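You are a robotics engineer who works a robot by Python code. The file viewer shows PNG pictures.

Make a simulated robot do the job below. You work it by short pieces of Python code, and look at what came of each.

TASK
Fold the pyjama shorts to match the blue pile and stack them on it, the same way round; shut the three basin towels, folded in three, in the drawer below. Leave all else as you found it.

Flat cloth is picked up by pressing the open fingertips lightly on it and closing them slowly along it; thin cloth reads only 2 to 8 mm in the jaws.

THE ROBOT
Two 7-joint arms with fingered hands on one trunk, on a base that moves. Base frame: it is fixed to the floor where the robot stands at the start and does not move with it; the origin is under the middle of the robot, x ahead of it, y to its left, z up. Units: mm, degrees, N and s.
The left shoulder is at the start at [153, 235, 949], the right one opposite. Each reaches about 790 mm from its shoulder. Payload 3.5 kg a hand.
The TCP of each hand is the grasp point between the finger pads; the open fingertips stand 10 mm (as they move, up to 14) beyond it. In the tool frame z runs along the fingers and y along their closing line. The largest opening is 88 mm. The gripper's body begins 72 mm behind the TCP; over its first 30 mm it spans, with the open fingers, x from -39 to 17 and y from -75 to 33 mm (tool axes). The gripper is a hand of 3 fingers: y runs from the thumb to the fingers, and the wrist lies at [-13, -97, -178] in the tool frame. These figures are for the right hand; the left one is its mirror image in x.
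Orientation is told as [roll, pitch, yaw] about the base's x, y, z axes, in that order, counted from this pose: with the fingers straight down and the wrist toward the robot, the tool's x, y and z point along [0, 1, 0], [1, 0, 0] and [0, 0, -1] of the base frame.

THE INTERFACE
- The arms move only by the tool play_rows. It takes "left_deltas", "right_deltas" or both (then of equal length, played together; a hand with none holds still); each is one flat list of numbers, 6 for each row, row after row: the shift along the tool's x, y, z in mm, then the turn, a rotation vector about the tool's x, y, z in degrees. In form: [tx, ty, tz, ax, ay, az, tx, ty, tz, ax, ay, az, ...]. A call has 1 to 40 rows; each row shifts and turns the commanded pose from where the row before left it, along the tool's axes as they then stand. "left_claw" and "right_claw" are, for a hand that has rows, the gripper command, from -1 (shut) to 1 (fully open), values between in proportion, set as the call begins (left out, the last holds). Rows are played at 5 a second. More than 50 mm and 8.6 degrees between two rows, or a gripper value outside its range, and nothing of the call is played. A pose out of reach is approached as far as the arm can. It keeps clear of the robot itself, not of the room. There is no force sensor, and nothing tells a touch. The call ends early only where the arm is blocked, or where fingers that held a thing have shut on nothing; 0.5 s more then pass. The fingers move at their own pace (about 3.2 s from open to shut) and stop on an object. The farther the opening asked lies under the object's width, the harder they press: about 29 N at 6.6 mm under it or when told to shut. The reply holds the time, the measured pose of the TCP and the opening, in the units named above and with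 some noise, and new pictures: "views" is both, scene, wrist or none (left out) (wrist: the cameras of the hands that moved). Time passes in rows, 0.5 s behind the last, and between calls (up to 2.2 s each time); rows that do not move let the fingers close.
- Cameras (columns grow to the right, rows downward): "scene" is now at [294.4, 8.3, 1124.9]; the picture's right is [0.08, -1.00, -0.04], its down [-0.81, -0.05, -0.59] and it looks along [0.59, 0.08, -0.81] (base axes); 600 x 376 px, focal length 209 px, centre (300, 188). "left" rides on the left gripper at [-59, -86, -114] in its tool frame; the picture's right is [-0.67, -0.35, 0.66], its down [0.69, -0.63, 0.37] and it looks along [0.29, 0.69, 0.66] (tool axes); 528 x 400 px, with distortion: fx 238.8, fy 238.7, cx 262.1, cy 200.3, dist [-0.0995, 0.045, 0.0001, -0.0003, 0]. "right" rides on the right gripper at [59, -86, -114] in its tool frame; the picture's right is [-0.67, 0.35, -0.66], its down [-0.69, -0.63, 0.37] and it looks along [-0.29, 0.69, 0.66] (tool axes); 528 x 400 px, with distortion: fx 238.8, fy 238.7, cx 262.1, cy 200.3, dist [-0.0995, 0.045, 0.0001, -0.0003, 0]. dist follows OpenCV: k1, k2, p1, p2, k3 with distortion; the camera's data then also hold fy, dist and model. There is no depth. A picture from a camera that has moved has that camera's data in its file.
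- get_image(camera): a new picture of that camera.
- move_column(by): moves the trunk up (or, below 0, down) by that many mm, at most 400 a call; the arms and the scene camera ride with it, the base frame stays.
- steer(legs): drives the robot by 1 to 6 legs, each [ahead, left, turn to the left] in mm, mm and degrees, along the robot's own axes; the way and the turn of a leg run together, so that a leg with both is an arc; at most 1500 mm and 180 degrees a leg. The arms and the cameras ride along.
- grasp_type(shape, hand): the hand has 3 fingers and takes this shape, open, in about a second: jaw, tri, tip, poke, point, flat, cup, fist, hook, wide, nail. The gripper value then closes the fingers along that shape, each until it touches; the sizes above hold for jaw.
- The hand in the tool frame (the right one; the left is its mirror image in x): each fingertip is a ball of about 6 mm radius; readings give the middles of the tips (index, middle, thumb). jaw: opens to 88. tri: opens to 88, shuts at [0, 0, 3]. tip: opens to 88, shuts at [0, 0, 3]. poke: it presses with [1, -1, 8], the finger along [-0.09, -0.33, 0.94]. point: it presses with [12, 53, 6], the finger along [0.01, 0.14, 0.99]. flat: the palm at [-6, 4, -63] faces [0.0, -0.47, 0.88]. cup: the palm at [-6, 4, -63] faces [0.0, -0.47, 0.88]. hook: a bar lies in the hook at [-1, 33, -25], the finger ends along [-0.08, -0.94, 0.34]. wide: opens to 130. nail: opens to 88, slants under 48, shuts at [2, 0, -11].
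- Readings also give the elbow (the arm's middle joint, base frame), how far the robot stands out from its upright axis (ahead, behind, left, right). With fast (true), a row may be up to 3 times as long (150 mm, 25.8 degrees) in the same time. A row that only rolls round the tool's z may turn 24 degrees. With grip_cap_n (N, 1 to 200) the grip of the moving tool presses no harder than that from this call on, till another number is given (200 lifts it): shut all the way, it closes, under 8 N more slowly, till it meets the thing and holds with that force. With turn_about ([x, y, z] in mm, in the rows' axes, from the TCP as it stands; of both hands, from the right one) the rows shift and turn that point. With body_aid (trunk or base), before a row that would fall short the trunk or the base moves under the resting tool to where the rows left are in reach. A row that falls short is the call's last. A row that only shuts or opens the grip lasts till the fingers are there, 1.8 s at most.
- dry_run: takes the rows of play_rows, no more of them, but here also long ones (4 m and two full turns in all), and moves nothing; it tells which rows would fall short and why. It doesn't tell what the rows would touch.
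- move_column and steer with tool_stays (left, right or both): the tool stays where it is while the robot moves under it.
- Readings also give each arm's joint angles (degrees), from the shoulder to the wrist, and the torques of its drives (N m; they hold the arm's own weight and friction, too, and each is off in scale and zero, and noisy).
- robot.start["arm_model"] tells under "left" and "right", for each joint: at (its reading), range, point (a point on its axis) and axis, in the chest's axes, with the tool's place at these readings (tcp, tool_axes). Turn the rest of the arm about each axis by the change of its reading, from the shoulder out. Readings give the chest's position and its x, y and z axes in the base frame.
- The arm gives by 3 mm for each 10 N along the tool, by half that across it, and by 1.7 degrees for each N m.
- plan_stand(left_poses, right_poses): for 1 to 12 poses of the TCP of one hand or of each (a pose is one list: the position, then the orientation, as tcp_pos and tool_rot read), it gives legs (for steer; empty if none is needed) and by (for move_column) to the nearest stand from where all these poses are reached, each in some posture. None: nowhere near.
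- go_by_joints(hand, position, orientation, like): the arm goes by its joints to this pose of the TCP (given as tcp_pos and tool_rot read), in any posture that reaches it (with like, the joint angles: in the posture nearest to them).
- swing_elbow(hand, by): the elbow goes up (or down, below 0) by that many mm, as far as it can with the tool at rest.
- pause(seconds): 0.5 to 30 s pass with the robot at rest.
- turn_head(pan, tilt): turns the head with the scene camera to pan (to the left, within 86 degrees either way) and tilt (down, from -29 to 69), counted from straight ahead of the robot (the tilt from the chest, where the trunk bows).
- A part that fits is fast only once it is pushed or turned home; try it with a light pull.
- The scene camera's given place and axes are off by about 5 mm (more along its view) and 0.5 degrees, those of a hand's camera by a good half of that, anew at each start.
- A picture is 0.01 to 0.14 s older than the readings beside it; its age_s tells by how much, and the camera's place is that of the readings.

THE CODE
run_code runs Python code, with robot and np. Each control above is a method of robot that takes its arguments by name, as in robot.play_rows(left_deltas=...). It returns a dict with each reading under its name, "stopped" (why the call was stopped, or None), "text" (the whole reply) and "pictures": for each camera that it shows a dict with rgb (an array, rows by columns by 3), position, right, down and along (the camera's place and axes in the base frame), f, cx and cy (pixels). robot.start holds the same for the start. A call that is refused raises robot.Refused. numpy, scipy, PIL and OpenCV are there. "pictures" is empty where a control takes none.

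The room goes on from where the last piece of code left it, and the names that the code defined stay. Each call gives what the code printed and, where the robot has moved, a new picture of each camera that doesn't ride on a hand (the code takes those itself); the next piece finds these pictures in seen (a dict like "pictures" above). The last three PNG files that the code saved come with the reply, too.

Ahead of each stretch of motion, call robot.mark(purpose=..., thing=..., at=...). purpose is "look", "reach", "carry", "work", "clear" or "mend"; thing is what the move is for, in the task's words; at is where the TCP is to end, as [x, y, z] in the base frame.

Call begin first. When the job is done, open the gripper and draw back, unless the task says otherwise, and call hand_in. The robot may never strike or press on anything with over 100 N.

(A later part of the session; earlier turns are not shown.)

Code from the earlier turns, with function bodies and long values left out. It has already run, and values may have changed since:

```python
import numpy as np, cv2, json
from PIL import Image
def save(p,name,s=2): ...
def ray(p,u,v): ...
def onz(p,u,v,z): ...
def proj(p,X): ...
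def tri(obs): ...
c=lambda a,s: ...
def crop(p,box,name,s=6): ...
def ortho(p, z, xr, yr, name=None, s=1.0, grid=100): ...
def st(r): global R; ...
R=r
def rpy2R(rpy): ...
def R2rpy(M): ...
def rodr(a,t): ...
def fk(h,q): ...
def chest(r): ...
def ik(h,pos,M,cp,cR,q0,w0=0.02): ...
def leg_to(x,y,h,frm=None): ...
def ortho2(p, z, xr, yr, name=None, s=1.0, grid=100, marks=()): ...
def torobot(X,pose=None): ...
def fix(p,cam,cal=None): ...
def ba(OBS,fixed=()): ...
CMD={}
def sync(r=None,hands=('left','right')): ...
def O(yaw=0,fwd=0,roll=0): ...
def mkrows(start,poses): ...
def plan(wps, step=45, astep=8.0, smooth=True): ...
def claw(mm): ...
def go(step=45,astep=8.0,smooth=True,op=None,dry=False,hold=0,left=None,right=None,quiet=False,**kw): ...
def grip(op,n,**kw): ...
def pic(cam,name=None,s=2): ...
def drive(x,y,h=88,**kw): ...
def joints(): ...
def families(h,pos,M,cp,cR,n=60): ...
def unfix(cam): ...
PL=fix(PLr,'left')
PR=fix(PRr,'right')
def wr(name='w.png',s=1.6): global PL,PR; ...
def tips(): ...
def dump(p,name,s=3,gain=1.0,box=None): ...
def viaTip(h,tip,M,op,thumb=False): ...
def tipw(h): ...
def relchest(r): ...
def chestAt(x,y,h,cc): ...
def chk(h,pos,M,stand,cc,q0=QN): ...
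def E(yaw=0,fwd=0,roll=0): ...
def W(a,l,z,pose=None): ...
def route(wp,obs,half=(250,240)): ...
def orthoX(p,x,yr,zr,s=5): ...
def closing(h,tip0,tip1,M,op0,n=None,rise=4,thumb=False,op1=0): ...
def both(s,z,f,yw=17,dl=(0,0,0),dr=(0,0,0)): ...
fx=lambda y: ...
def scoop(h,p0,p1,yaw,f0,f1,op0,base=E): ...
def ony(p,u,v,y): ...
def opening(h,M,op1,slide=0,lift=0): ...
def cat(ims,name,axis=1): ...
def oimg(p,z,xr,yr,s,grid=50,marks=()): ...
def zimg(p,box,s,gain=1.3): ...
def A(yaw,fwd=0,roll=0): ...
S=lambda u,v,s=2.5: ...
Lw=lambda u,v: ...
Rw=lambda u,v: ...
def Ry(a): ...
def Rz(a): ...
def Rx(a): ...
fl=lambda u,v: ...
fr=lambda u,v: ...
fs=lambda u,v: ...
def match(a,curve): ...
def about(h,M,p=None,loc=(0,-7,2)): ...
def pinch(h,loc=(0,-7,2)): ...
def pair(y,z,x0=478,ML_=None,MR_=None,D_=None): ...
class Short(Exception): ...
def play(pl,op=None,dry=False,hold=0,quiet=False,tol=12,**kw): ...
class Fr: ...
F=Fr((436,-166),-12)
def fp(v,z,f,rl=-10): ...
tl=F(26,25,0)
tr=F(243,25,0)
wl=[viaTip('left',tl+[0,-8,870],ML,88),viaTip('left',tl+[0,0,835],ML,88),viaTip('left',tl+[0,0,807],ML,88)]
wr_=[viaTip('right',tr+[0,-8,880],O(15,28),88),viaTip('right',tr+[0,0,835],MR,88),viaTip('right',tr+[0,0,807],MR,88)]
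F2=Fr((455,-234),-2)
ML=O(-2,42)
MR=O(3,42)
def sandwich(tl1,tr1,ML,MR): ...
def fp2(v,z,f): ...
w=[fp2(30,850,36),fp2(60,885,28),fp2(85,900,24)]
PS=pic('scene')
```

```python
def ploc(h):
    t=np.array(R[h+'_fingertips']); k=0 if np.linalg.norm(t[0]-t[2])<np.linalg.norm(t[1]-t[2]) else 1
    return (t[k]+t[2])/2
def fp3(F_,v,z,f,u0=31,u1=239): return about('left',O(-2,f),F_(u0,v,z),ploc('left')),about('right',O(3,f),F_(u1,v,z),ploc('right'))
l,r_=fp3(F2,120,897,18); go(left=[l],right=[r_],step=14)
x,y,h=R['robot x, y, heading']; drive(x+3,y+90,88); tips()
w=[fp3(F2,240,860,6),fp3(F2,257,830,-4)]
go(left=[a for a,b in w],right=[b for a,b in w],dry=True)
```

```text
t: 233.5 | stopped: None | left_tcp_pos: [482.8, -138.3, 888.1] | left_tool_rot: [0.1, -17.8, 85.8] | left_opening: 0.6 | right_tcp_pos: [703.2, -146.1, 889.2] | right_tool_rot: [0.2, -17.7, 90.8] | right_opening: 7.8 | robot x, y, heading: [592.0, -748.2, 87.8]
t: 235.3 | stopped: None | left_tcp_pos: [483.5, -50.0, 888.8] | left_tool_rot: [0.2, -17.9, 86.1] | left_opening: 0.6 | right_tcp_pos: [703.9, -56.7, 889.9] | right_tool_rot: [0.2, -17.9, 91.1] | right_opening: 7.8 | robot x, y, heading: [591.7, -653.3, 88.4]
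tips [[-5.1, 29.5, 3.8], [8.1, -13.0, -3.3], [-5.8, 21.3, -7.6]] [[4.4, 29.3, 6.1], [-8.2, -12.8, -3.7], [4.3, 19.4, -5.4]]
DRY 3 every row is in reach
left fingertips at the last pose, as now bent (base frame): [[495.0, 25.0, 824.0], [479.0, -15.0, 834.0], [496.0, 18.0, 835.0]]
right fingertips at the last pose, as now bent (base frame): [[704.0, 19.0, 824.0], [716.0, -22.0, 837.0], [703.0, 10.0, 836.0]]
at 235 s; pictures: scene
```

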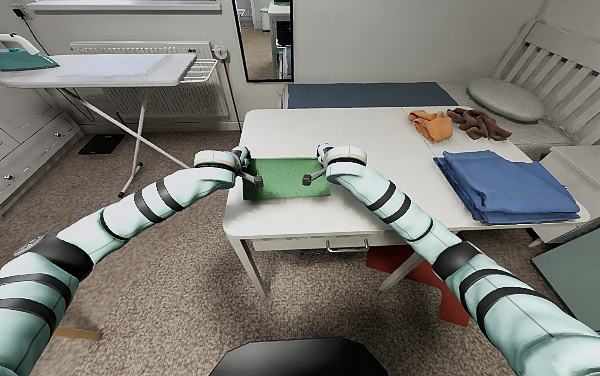

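```python
import inspect
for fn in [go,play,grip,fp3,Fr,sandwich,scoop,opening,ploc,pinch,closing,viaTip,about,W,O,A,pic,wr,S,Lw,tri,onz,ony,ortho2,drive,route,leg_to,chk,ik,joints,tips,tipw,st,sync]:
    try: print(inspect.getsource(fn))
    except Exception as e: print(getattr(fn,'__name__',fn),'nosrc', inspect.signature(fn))
print(w)
p=pic('scene','s.png',2.5)
wr('w.png')
```

```text
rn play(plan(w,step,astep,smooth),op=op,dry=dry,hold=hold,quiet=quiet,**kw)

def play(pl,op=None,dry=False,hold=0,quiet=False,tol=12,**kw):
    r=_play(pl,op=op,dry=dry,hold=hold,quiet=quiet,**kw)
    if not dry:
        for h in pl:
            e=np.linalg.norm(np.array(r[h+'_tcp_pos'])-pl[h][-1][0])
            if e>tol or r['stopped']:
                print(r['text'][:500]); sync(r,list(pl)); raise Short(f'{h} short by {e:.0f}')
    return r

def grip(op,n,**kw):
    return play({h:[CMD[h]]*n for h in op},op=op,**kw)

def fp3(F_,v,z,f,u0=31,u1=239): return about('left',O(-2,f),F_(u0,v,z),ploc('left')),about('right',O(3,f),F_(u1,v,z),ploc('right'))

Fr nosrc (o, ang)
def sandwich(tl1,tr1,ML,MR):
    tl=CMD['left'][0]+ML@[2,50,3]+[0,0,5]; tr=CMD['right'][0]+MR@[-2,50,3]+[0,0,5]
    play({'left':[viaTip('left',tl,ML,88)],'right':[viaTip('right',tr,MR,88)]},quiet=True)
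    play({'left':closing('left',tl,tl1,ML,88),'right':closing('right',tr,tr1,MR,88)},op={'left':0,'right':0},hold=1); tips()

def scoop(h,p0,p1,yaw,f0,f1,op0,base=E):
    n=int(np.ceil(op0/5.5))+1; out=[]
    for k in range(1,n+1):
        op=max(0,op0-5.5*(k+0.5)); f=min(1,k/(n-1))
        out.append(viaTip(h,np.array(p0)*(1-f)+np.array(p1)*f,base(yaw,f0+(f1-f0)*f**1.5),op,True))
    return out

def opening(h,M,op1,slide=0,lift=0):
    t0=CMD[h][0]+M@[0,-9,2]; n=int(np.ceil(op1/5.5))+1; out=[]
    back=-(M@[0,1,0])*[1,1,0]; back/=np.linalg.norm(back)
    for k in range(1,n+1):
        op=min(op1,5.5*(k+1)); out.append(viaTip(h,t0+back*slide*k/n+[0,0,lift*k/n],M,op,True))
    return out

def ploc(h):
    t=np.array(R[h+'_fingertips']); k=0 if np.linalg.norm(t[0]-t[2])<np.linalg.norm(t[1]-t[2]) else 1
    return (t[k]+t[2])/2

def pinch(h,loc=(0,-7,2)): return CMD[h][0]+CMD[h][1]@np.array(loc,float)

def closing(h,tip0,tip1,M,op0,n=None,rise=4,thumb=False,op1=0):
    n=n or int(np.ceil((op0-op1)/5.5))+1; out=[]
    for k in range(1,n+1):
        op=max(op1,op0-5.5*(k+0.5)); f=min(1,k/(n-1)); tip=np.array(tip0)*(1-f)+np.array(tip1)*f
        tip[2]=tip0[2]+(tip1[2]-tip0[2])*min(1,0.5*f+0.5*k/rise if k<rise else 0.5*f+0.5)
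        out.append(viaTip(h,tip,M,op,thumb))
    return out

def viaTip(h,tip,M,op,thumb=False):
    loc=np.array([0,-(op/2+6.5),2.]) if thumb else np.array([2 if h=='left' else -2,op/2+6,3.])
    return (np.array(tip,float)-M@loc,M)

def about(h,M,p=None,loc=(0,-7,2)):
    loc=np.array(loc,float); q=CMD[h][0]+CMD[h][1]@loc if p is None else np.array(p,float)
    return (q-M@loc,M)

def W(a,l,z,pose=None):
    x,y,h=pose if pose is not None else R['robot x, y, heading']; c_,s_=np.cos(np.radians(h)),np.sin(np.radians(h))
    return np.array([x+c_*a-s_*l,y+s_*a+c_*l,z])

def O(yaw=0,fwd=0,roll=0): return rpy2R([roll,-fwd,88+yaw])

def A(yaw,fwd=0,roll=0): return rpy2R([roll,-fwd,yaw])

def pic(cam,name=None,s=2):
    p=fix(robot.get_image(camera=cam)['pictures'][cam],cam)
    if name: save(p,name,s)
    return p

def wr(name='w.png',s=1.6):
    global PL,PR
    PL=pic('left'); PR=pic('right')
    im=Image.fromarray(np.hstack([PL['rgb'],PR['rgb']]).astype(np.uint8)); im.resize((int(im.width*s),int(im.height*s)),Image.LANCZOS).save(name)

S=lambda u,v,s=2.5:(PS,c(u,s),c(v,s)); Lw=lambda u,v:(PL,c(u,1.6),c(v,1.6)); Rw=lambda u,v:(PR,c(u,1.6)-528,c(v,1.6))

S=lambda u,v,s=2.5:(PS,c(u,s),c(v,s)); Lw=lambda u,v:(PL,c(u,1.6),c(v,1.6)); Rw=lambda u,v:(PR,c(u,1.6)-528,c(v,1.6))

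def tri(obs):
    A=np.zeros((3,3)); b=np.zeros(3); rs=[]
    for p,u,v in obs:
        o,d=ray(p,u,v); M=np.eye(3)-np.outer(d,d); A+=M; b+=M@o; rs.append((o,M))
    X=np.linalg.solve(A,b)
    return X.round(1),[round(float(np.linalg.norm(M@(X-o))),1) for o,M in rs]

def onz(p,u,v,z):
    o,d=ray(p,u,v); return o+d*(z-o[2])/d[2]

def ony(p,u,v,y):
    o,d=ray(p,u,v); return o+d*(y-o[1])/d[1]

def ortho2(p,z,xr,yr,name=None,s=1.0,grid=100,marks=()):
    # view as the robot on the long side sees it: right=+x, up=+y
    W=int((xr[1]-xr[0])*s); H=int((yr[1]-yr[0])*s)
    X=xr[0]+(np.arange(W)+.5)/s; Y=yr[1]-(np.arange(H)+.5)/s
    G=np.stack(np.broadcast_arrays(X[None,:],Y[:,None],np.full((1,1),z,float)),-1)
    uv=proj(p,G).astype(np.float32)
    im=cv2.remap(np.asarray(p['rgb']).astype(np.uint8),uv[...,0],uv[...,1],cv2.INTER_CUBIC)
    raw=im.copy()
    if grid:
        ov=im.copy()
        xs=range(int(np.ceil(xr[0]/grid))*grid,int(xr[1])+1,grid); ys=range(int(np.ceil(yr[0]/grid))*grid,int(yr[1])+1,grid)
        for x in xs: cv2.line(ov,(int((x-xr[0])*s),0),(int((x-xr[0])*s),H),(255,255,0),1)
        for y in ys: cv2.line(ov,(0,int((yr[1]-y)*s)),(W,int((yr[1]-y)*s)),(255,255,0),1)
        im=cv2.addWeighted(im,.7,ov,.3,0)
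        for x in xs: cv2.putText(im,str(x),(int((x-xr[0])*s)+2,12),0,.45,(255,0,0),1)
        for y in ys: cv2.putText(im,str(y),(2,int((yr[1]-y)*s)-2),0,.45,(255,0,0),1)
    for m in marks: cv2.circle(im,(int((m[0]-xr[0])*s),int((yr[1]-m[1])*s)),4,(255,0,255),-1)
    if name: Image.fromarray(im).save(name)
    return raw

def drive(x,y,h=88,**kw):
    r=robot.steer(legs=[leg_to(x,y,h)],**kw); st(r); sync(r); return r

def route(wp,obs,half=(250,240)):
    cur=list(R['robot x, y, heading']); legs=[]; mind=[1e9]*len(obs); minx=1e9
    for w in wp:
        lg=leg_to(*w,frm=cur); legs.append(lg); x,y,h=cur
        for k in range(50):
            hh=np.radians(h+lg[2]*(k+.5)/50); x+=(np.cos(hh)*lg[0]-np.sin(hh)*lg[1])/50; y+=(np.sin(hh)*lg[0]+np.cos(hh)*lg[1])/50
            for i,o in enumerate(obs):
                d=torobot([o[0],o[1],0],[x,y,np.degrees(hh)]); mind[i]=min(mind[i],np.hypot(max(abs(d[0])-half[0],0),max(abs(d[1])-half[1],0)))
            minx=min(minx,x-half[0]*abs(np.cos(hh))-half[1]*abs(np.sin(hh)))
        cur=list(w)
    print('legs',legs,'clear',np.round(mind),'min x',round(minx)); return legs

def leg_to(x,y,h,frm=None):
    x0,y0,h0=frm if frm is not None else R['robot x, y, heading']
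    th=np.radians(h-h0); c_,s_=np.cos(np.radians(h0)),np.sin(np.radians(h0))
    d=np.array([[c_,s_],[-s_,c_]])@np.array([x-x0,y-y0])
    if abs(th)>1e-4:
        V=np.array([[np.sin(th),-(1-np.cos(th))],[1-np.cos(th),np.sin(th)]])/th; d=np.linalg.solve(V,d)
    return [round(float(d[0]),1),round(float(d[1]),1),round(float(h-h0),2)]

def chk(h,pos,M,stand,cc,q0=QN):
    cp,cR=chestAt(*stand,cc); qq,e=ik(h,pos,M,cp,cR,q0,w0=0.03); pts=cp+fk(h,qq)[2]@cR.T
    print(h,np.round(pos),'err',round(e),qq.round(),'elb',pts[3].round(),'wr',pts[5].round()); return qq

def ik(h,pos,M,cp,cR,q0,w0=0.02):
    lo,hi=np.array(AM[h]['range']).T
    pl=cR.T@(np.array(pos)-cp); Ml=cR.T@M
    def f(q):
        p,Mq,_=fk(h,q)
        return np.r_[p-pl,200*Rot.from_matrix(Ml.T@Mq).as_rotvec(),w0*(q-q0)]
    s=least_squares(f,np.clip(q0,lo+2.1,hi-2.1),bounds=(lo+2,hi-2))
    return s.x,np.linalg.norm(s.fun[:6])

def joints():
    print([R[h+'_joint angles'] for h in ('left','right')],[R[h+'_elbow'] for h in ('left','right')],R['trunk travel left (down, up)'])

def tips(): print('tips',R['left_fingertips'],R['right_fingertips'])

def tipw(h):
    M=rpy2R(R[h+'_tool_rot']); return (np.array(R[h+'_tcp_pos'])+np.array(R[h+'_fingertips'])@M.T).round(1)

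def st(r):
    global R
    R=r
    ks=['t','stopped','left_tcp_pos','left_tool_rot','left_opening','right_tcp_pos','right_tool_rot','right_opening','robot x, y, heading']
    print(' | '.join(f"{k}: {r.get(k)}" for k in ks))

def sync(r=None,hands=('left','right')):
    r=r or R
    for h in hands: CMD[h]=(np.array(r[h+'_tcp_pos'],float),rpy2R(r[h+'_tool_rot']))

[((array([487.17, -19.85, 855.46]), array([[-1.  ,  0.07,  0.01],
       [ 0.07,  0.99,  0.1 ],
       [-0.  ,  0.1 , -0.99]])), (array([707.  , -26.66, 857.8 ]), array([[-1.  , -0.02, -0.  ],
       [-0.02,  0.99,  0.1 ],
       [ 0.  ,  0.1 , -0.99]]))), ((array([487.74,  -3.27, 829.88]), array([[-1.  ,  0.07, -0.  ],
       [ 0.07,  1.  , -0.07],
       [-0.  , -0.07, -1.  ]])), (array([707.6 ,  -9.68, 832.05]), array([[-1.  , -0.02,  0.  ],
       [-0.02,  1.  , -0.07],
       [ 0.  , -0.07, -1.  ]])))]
at 235 s; pictures: s.png, w.png
```

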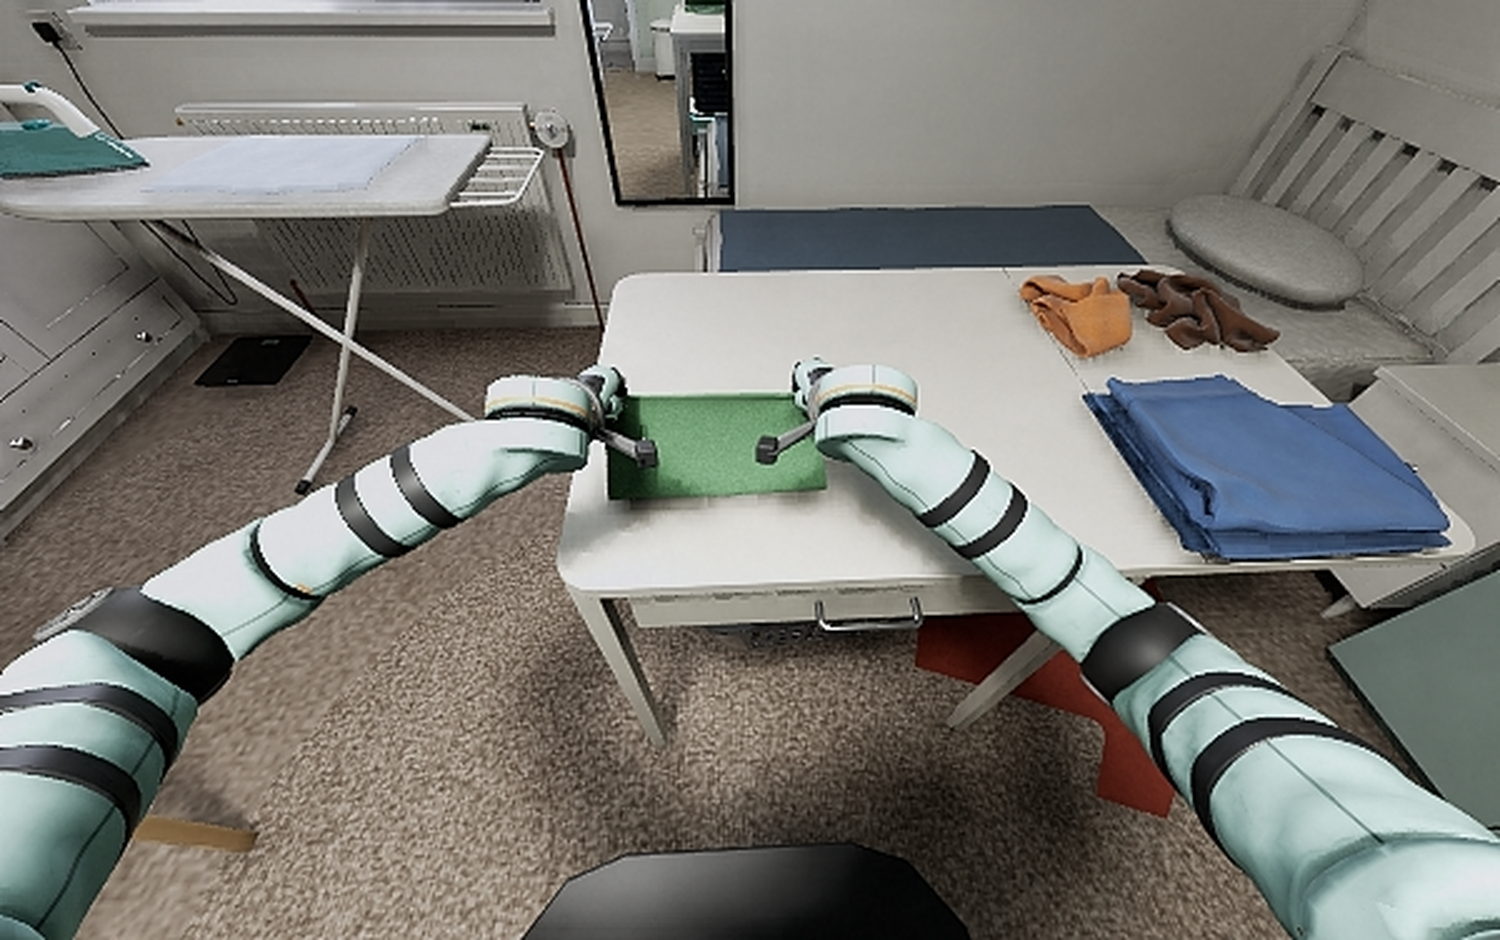

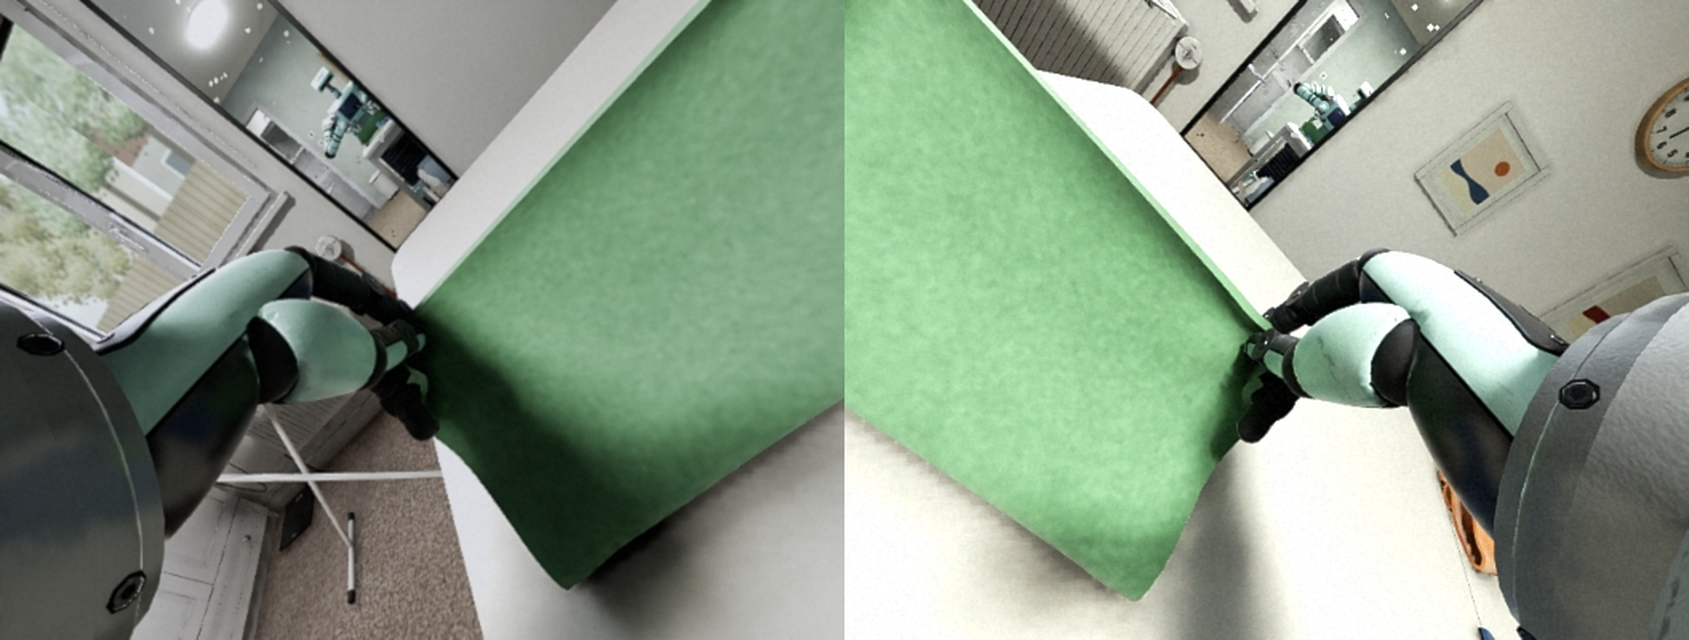

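```python
robot.mark(purpose='work',thing='green basin towel',at=[float(x) for x in w[-1][0][0]])
r=go(left=[a for a,b in w],right=[b for a,b in w],step=14)
tips(); print(tipw('left'),tipw('right'))
PS=pic('scene','s.png',2.5); wr('w.png')
ortho2(PS,810,(400,800),(-250,150),'o.png',2.5,50);
```

```text
t: 237.1 | stopped: None | left_tcp_pos: [488.3, -2.8, 829.2] | left_tool_rot: [0.1, 4.0, 85.7] | left_opening: 0.4 | right_tcp_pos: [707.3, -9.6, 831.5] | right_tool_rot: [0.1, 3.9, 91.2] | right_opening: 7.8 | robot x, y, heading: [591.7, -653.5, 88.4]
tips [[-5.1, 29.5, 3.8], [8.4, -13.3, -4.3], [-5.8, 21.3, -7.6]] [[4.4, 29.3, 6.1], [-8.2, -12.8, -3.7], [4.3, 19.4, -5.4]]
[[495.6  25.9 823.3]
 [479.  -15.1 834.4]
 [495.7  18.5 835.3]] [[702.3  19.1 823.4]
 [715.8 -21.9 836. ]
 [702.6  10.  835.6]]
at 237 s; pictures: scene, s.png, w.png, o.png
```

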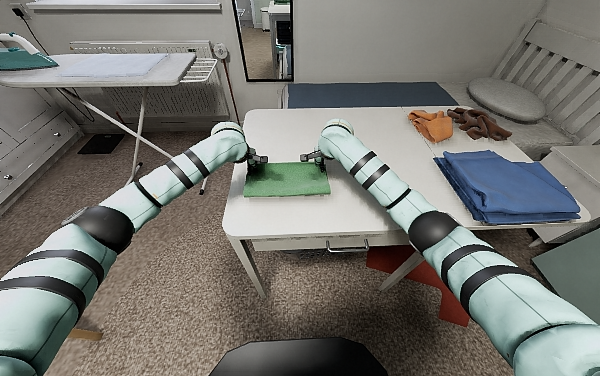

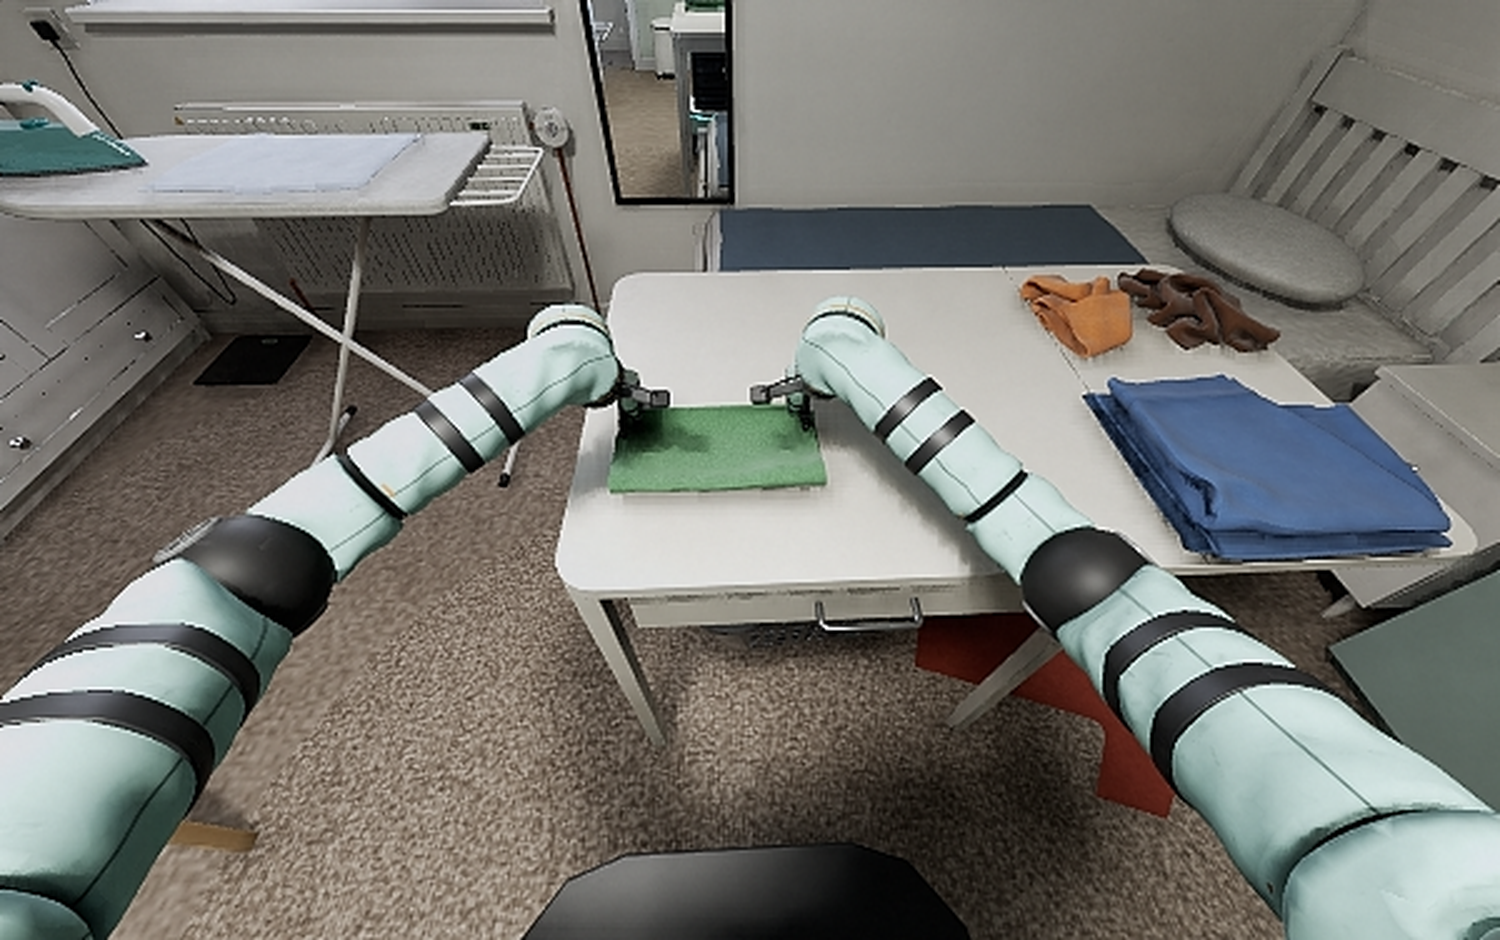

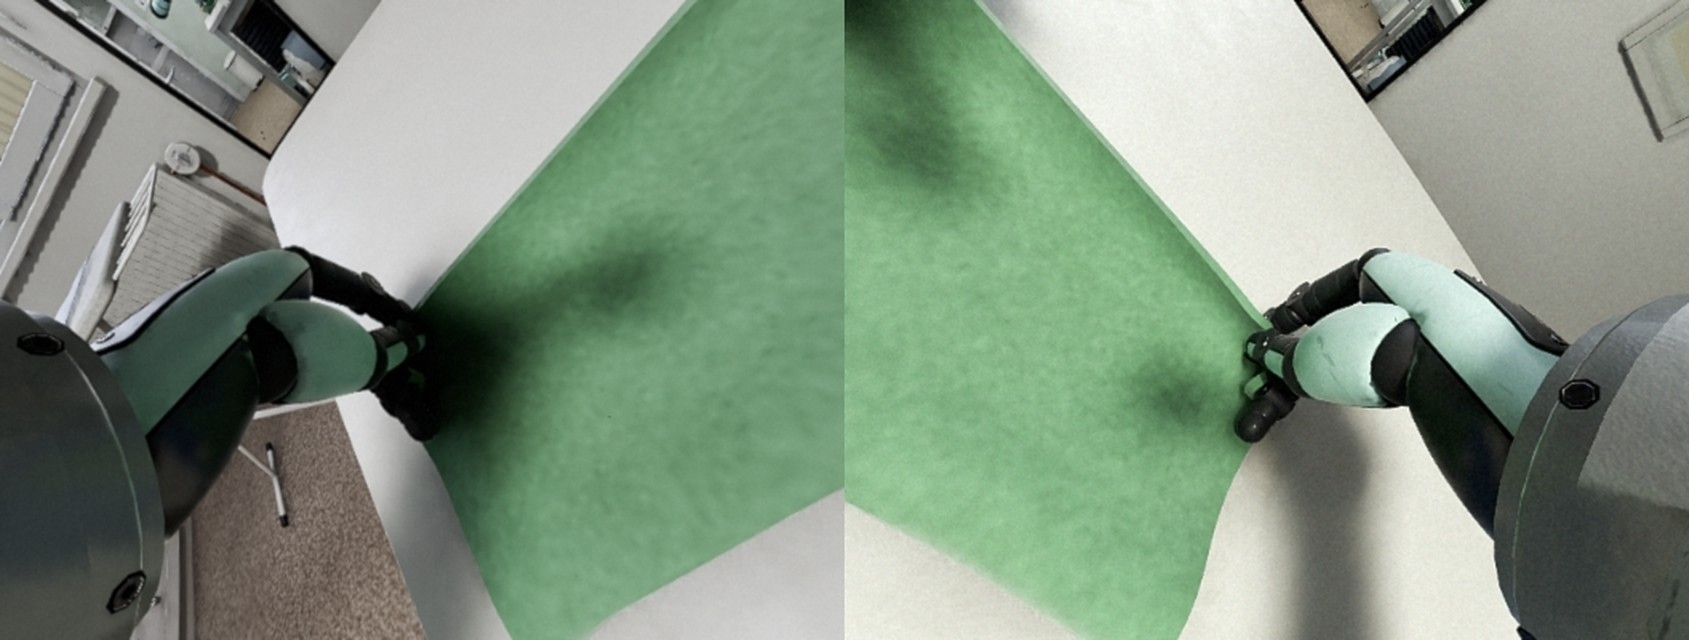

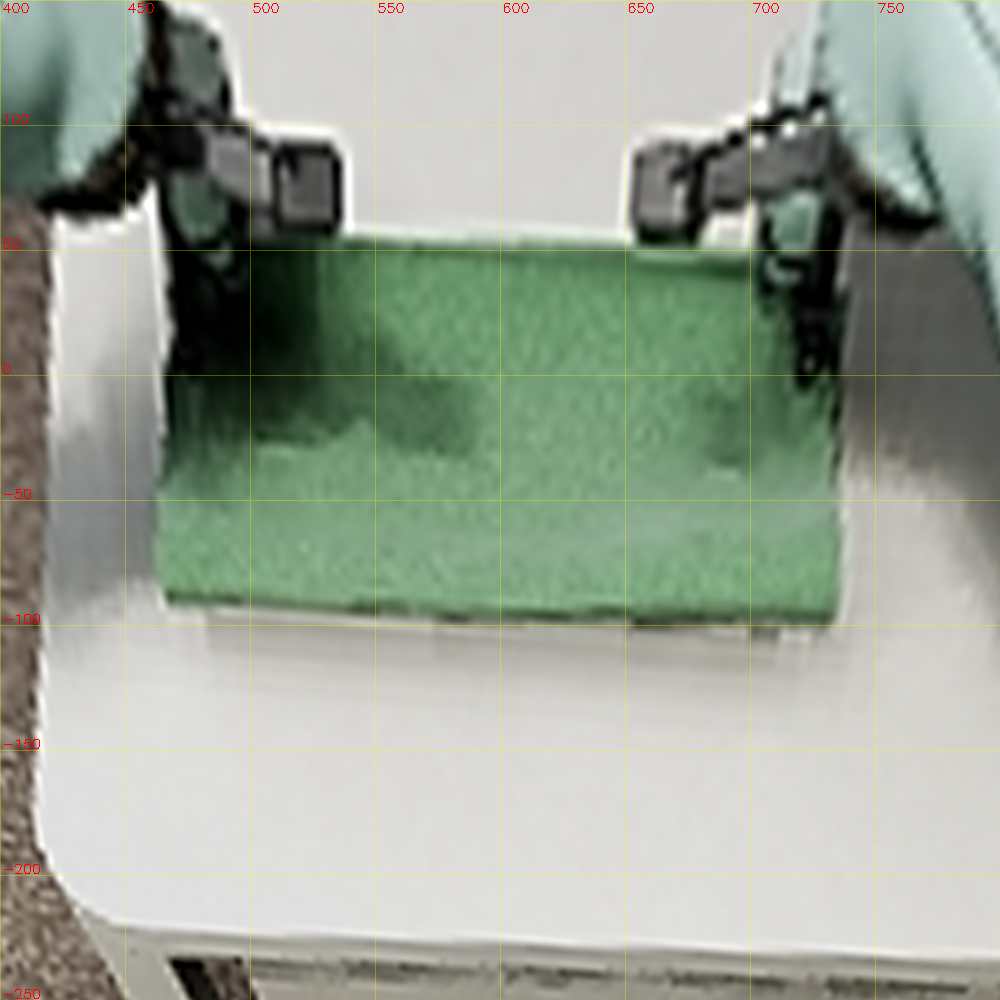

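```python
fw=F2.v if len(F2.v)==3 else np.r_[F2.v,0]
pl={}
for h in ('left','right'):
    p0,M=CMD[h]
    pl[h]=[(p0+fw*d+[0,0,z],M) for d,z in [(0,0),(0,0),(0,0),(1,0),(3,0),(6,0),(9,0),(12,0),(15,1),(18,2),(21,4),(23,8)]]
robot.mark(purpose='clear',thing='green basin towel',at=[float(x) for x in pl['left'][-1][0]])
r=play(pl,op={'left':62,'right':62})
tips(); print(tipw('left'),tipw('right'))
PS=pic('scene'); wr('w.png')
ortho2(PS,810,(400,800),(-250,150),'o.png',2.5,50);
```

```text
t: 240.6 | stopped: None | left_tcp_pos: [488.6, 20.6, 837.2] | left_tool_rot: [0.1, 4.0, 85.8] | left_opening: 63.6 | right_tcp_pos: [708.6, 14.0, 840.0] | right_tool_rot: [0.1, 4.1, 91.1] | right_opening: 61.2 | robot x, y, heading: [591.7, -653.5, 88.4]
tips [[-5.1, 36.8, 2.4], [9.8, 36.3, 3.8], [0.3, -37.6, 2.3]] [[4.8, 36.9, 3.1], [-10.1, 37.0, 3.0], [0.0, -37.7, 2.2]]
[[496.4  56.7 832.2]
 [481.5  57.2 830.9]
 [485.5 -16.9 837.5]] [[703.1  50.5 834.3]
 [718.   50.9 834.3]
 [709.3 -23.8 840.5]]
at 241 s; pictures: scene, w.png, o.png
```

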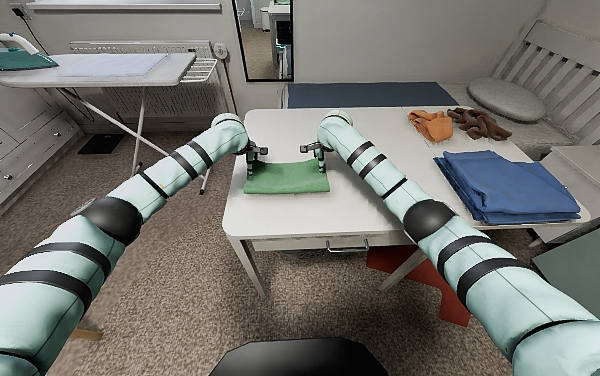

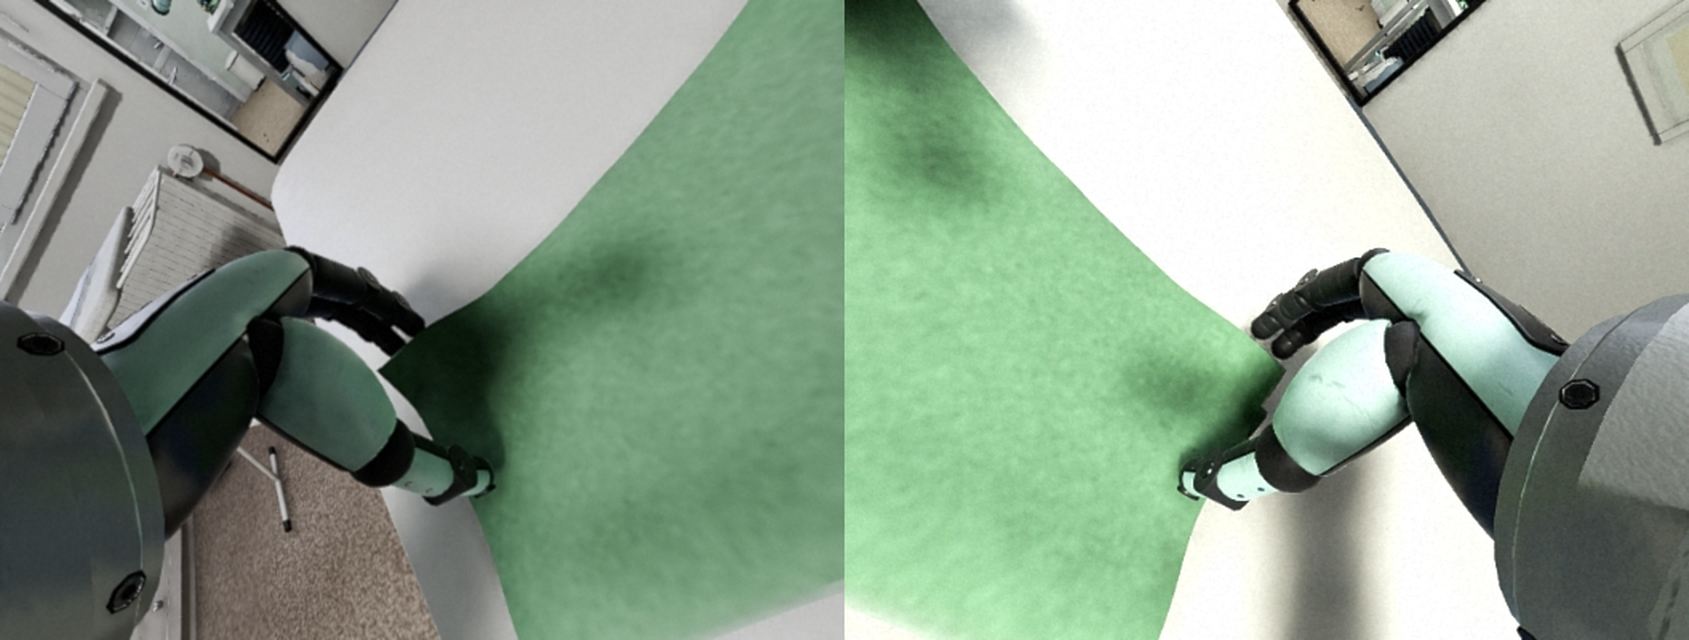

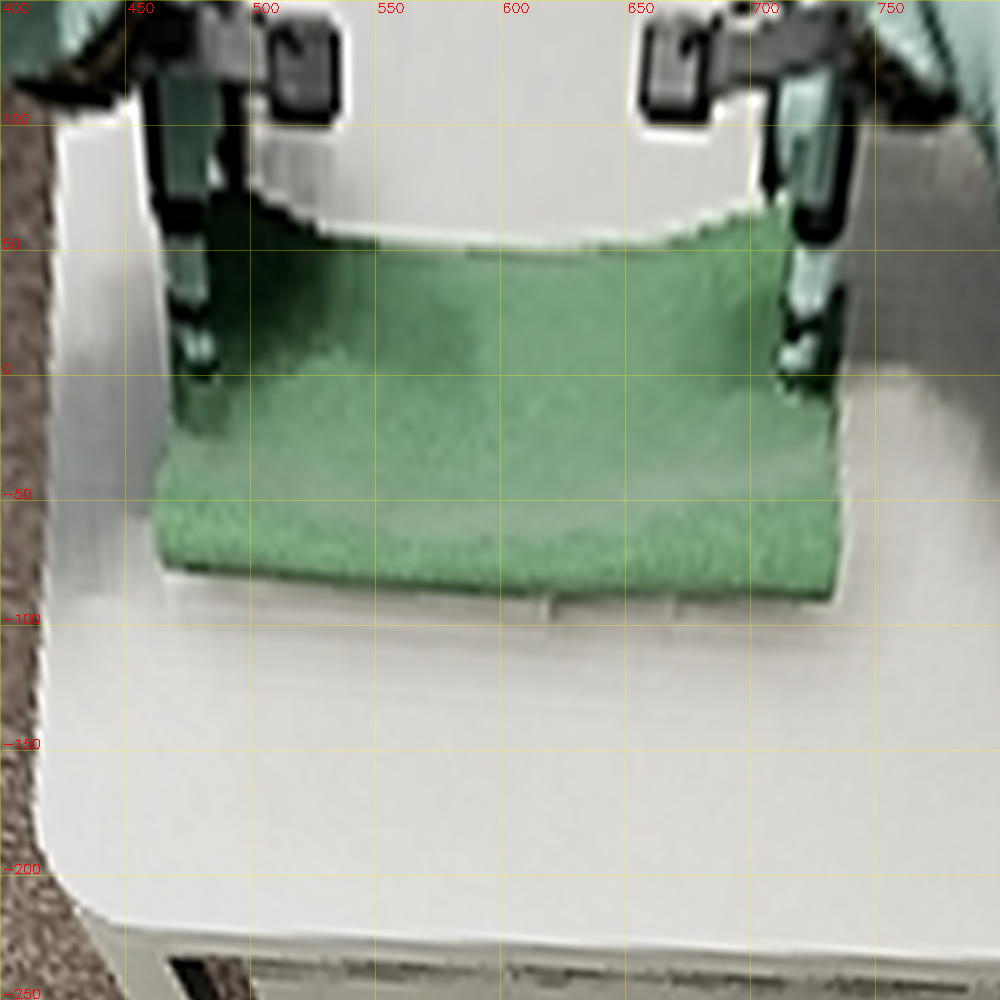

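```python
wr('w.png')
print(R['t'],R['left_tcp_pos'],R['right_tcp_pos'])
a=Image.fromarray(np.hstack([PL['rgb'][140:320,180:380],PR['rgb'][140:320,148:348]]).astype(np.uint8)).resize((1600,720),Image.LANCZOS)
a=np.asarray(a).astype(float); a=(255*(a/255)**0.6).astype(np.uint8); Image.fromarray(a).save('z.png')
PS=pic('scene'); dump(PS,'d.png',8,1.0,(220,130,360,215))
```

```text
240.6 [488.6, 20.6, 837.2] [708.6, 14.0, 840.0]
at 241 s; pictures: w.png, z.png, d.png
```

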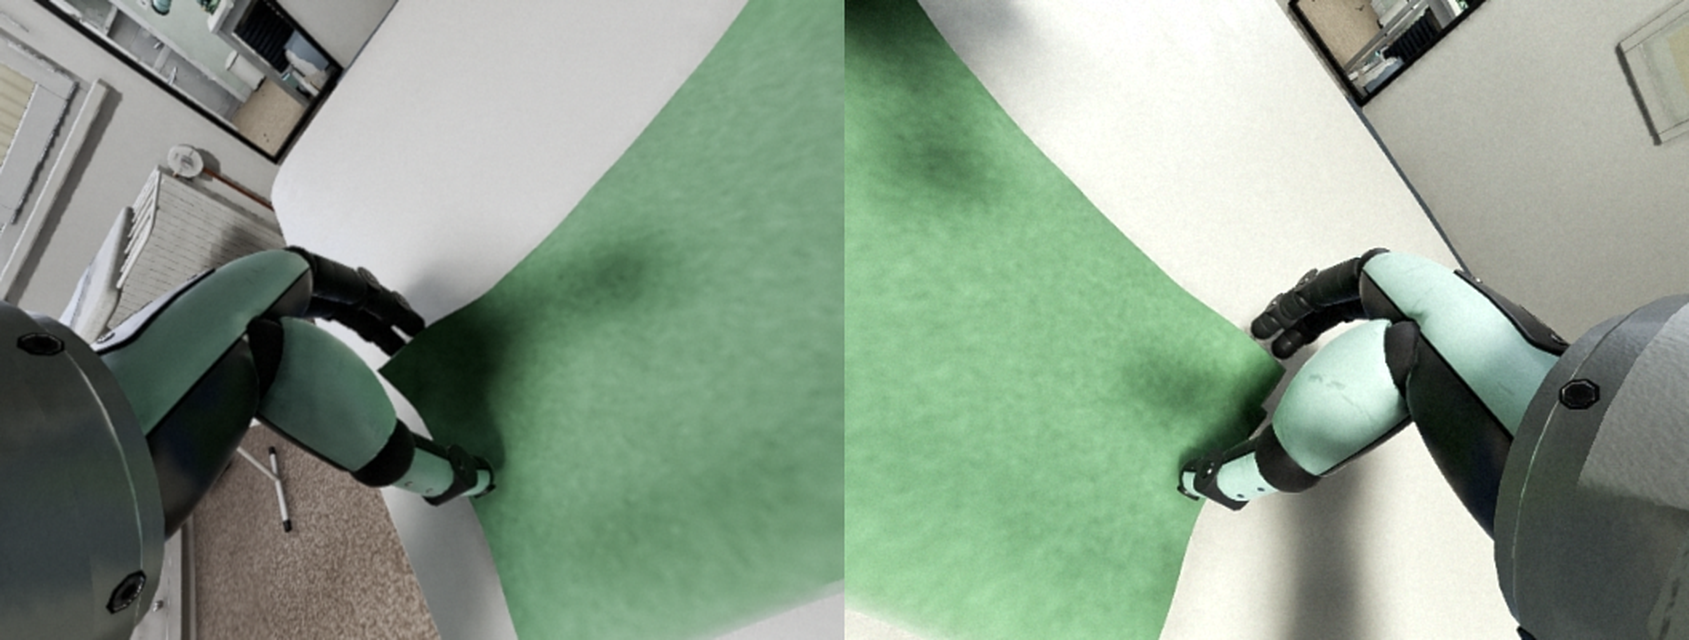

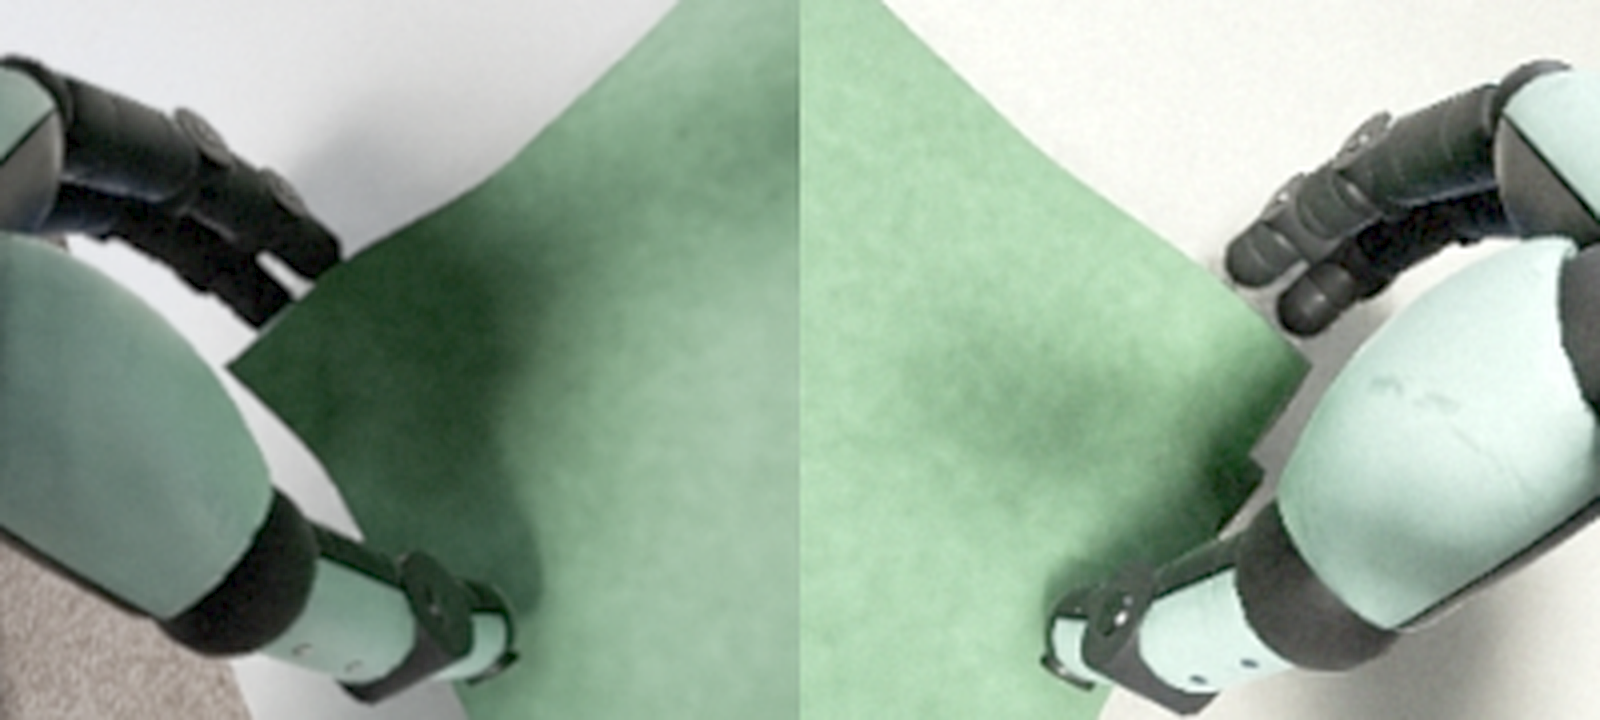

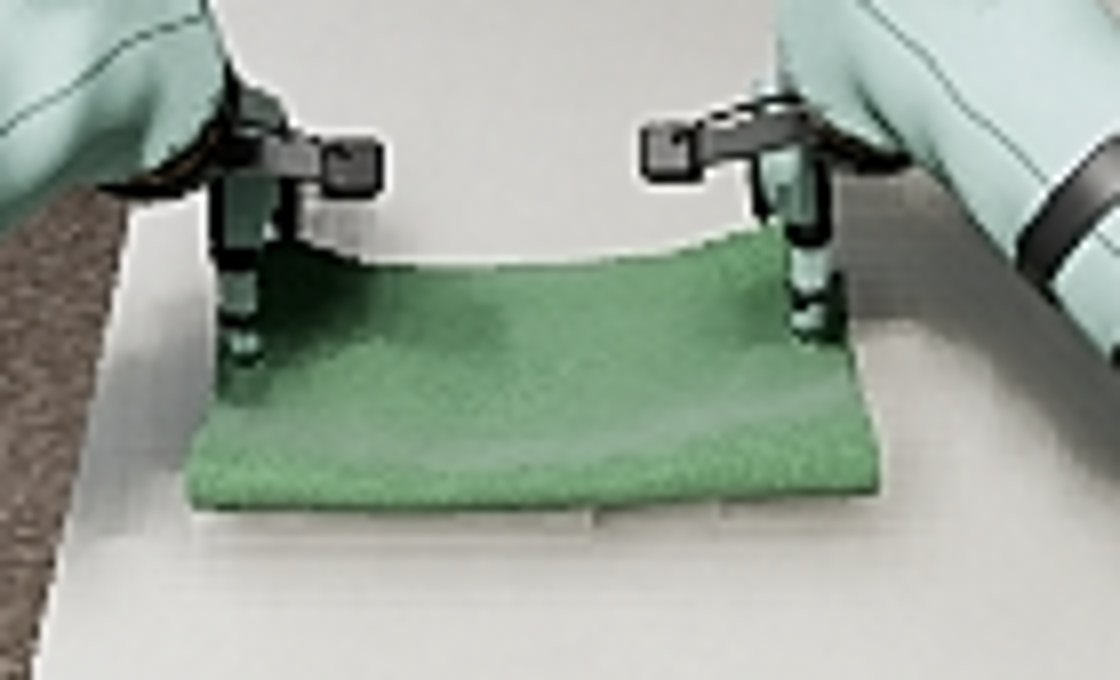

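```python
uu=F2.u if len(F2.u)==3 else np.r_[F2.u,0]
pl={}
for h,s in (('left',-1),('right',1)):
    p0,M=CMD[h]
    pl[h]=[(p0+s*uu*a+fw*d+[0,0,z],M) for a,d,z in [(6,-1,-1),(16,-2,-2),(28,-2,-2),(40,-2,0),(50,-4,10),(55,-12,30),(55,-26,55),(55,-42,75)]]
robot.mark(purpose='clear',thing='green basin towel',at=[float(x) for x in pl['left'][-1][0]])
r=play(pl)
PS=pic('scene','s.png',2.5); wr('w.png')
ortho2(PS,812,(400,800),(-250,150),'o.png',2.5,50); joints()
```

```text
t: 242.7 | stopped: None | left_tcp_pos: [432.1, -20.1, 912.6] | left_tool_rot: [0.1, 3.8, 85.8] | left_opening: 63.6 | right_tcp_pos: [762.4, -30.2, 915.5] | right_tool_rot: [0.1, 3.9, 91.2] | right_opening: 61.3 | robot x, y, heading: [591.7, -653.5, 88.4]
[[68.3, 46.3, -42.8, 88.0, 76.9, -95.8, 73.0], [62.0, 29.3, -23.8, 86.0, 67.2, -111.7, 69.3]] [[220.0, -311.0, 1040.0], [924.0, -333.0, 980.0]] [-199.0, 256.0]
at 243 s; pictures: scene, s.png, w.png, o.png
```

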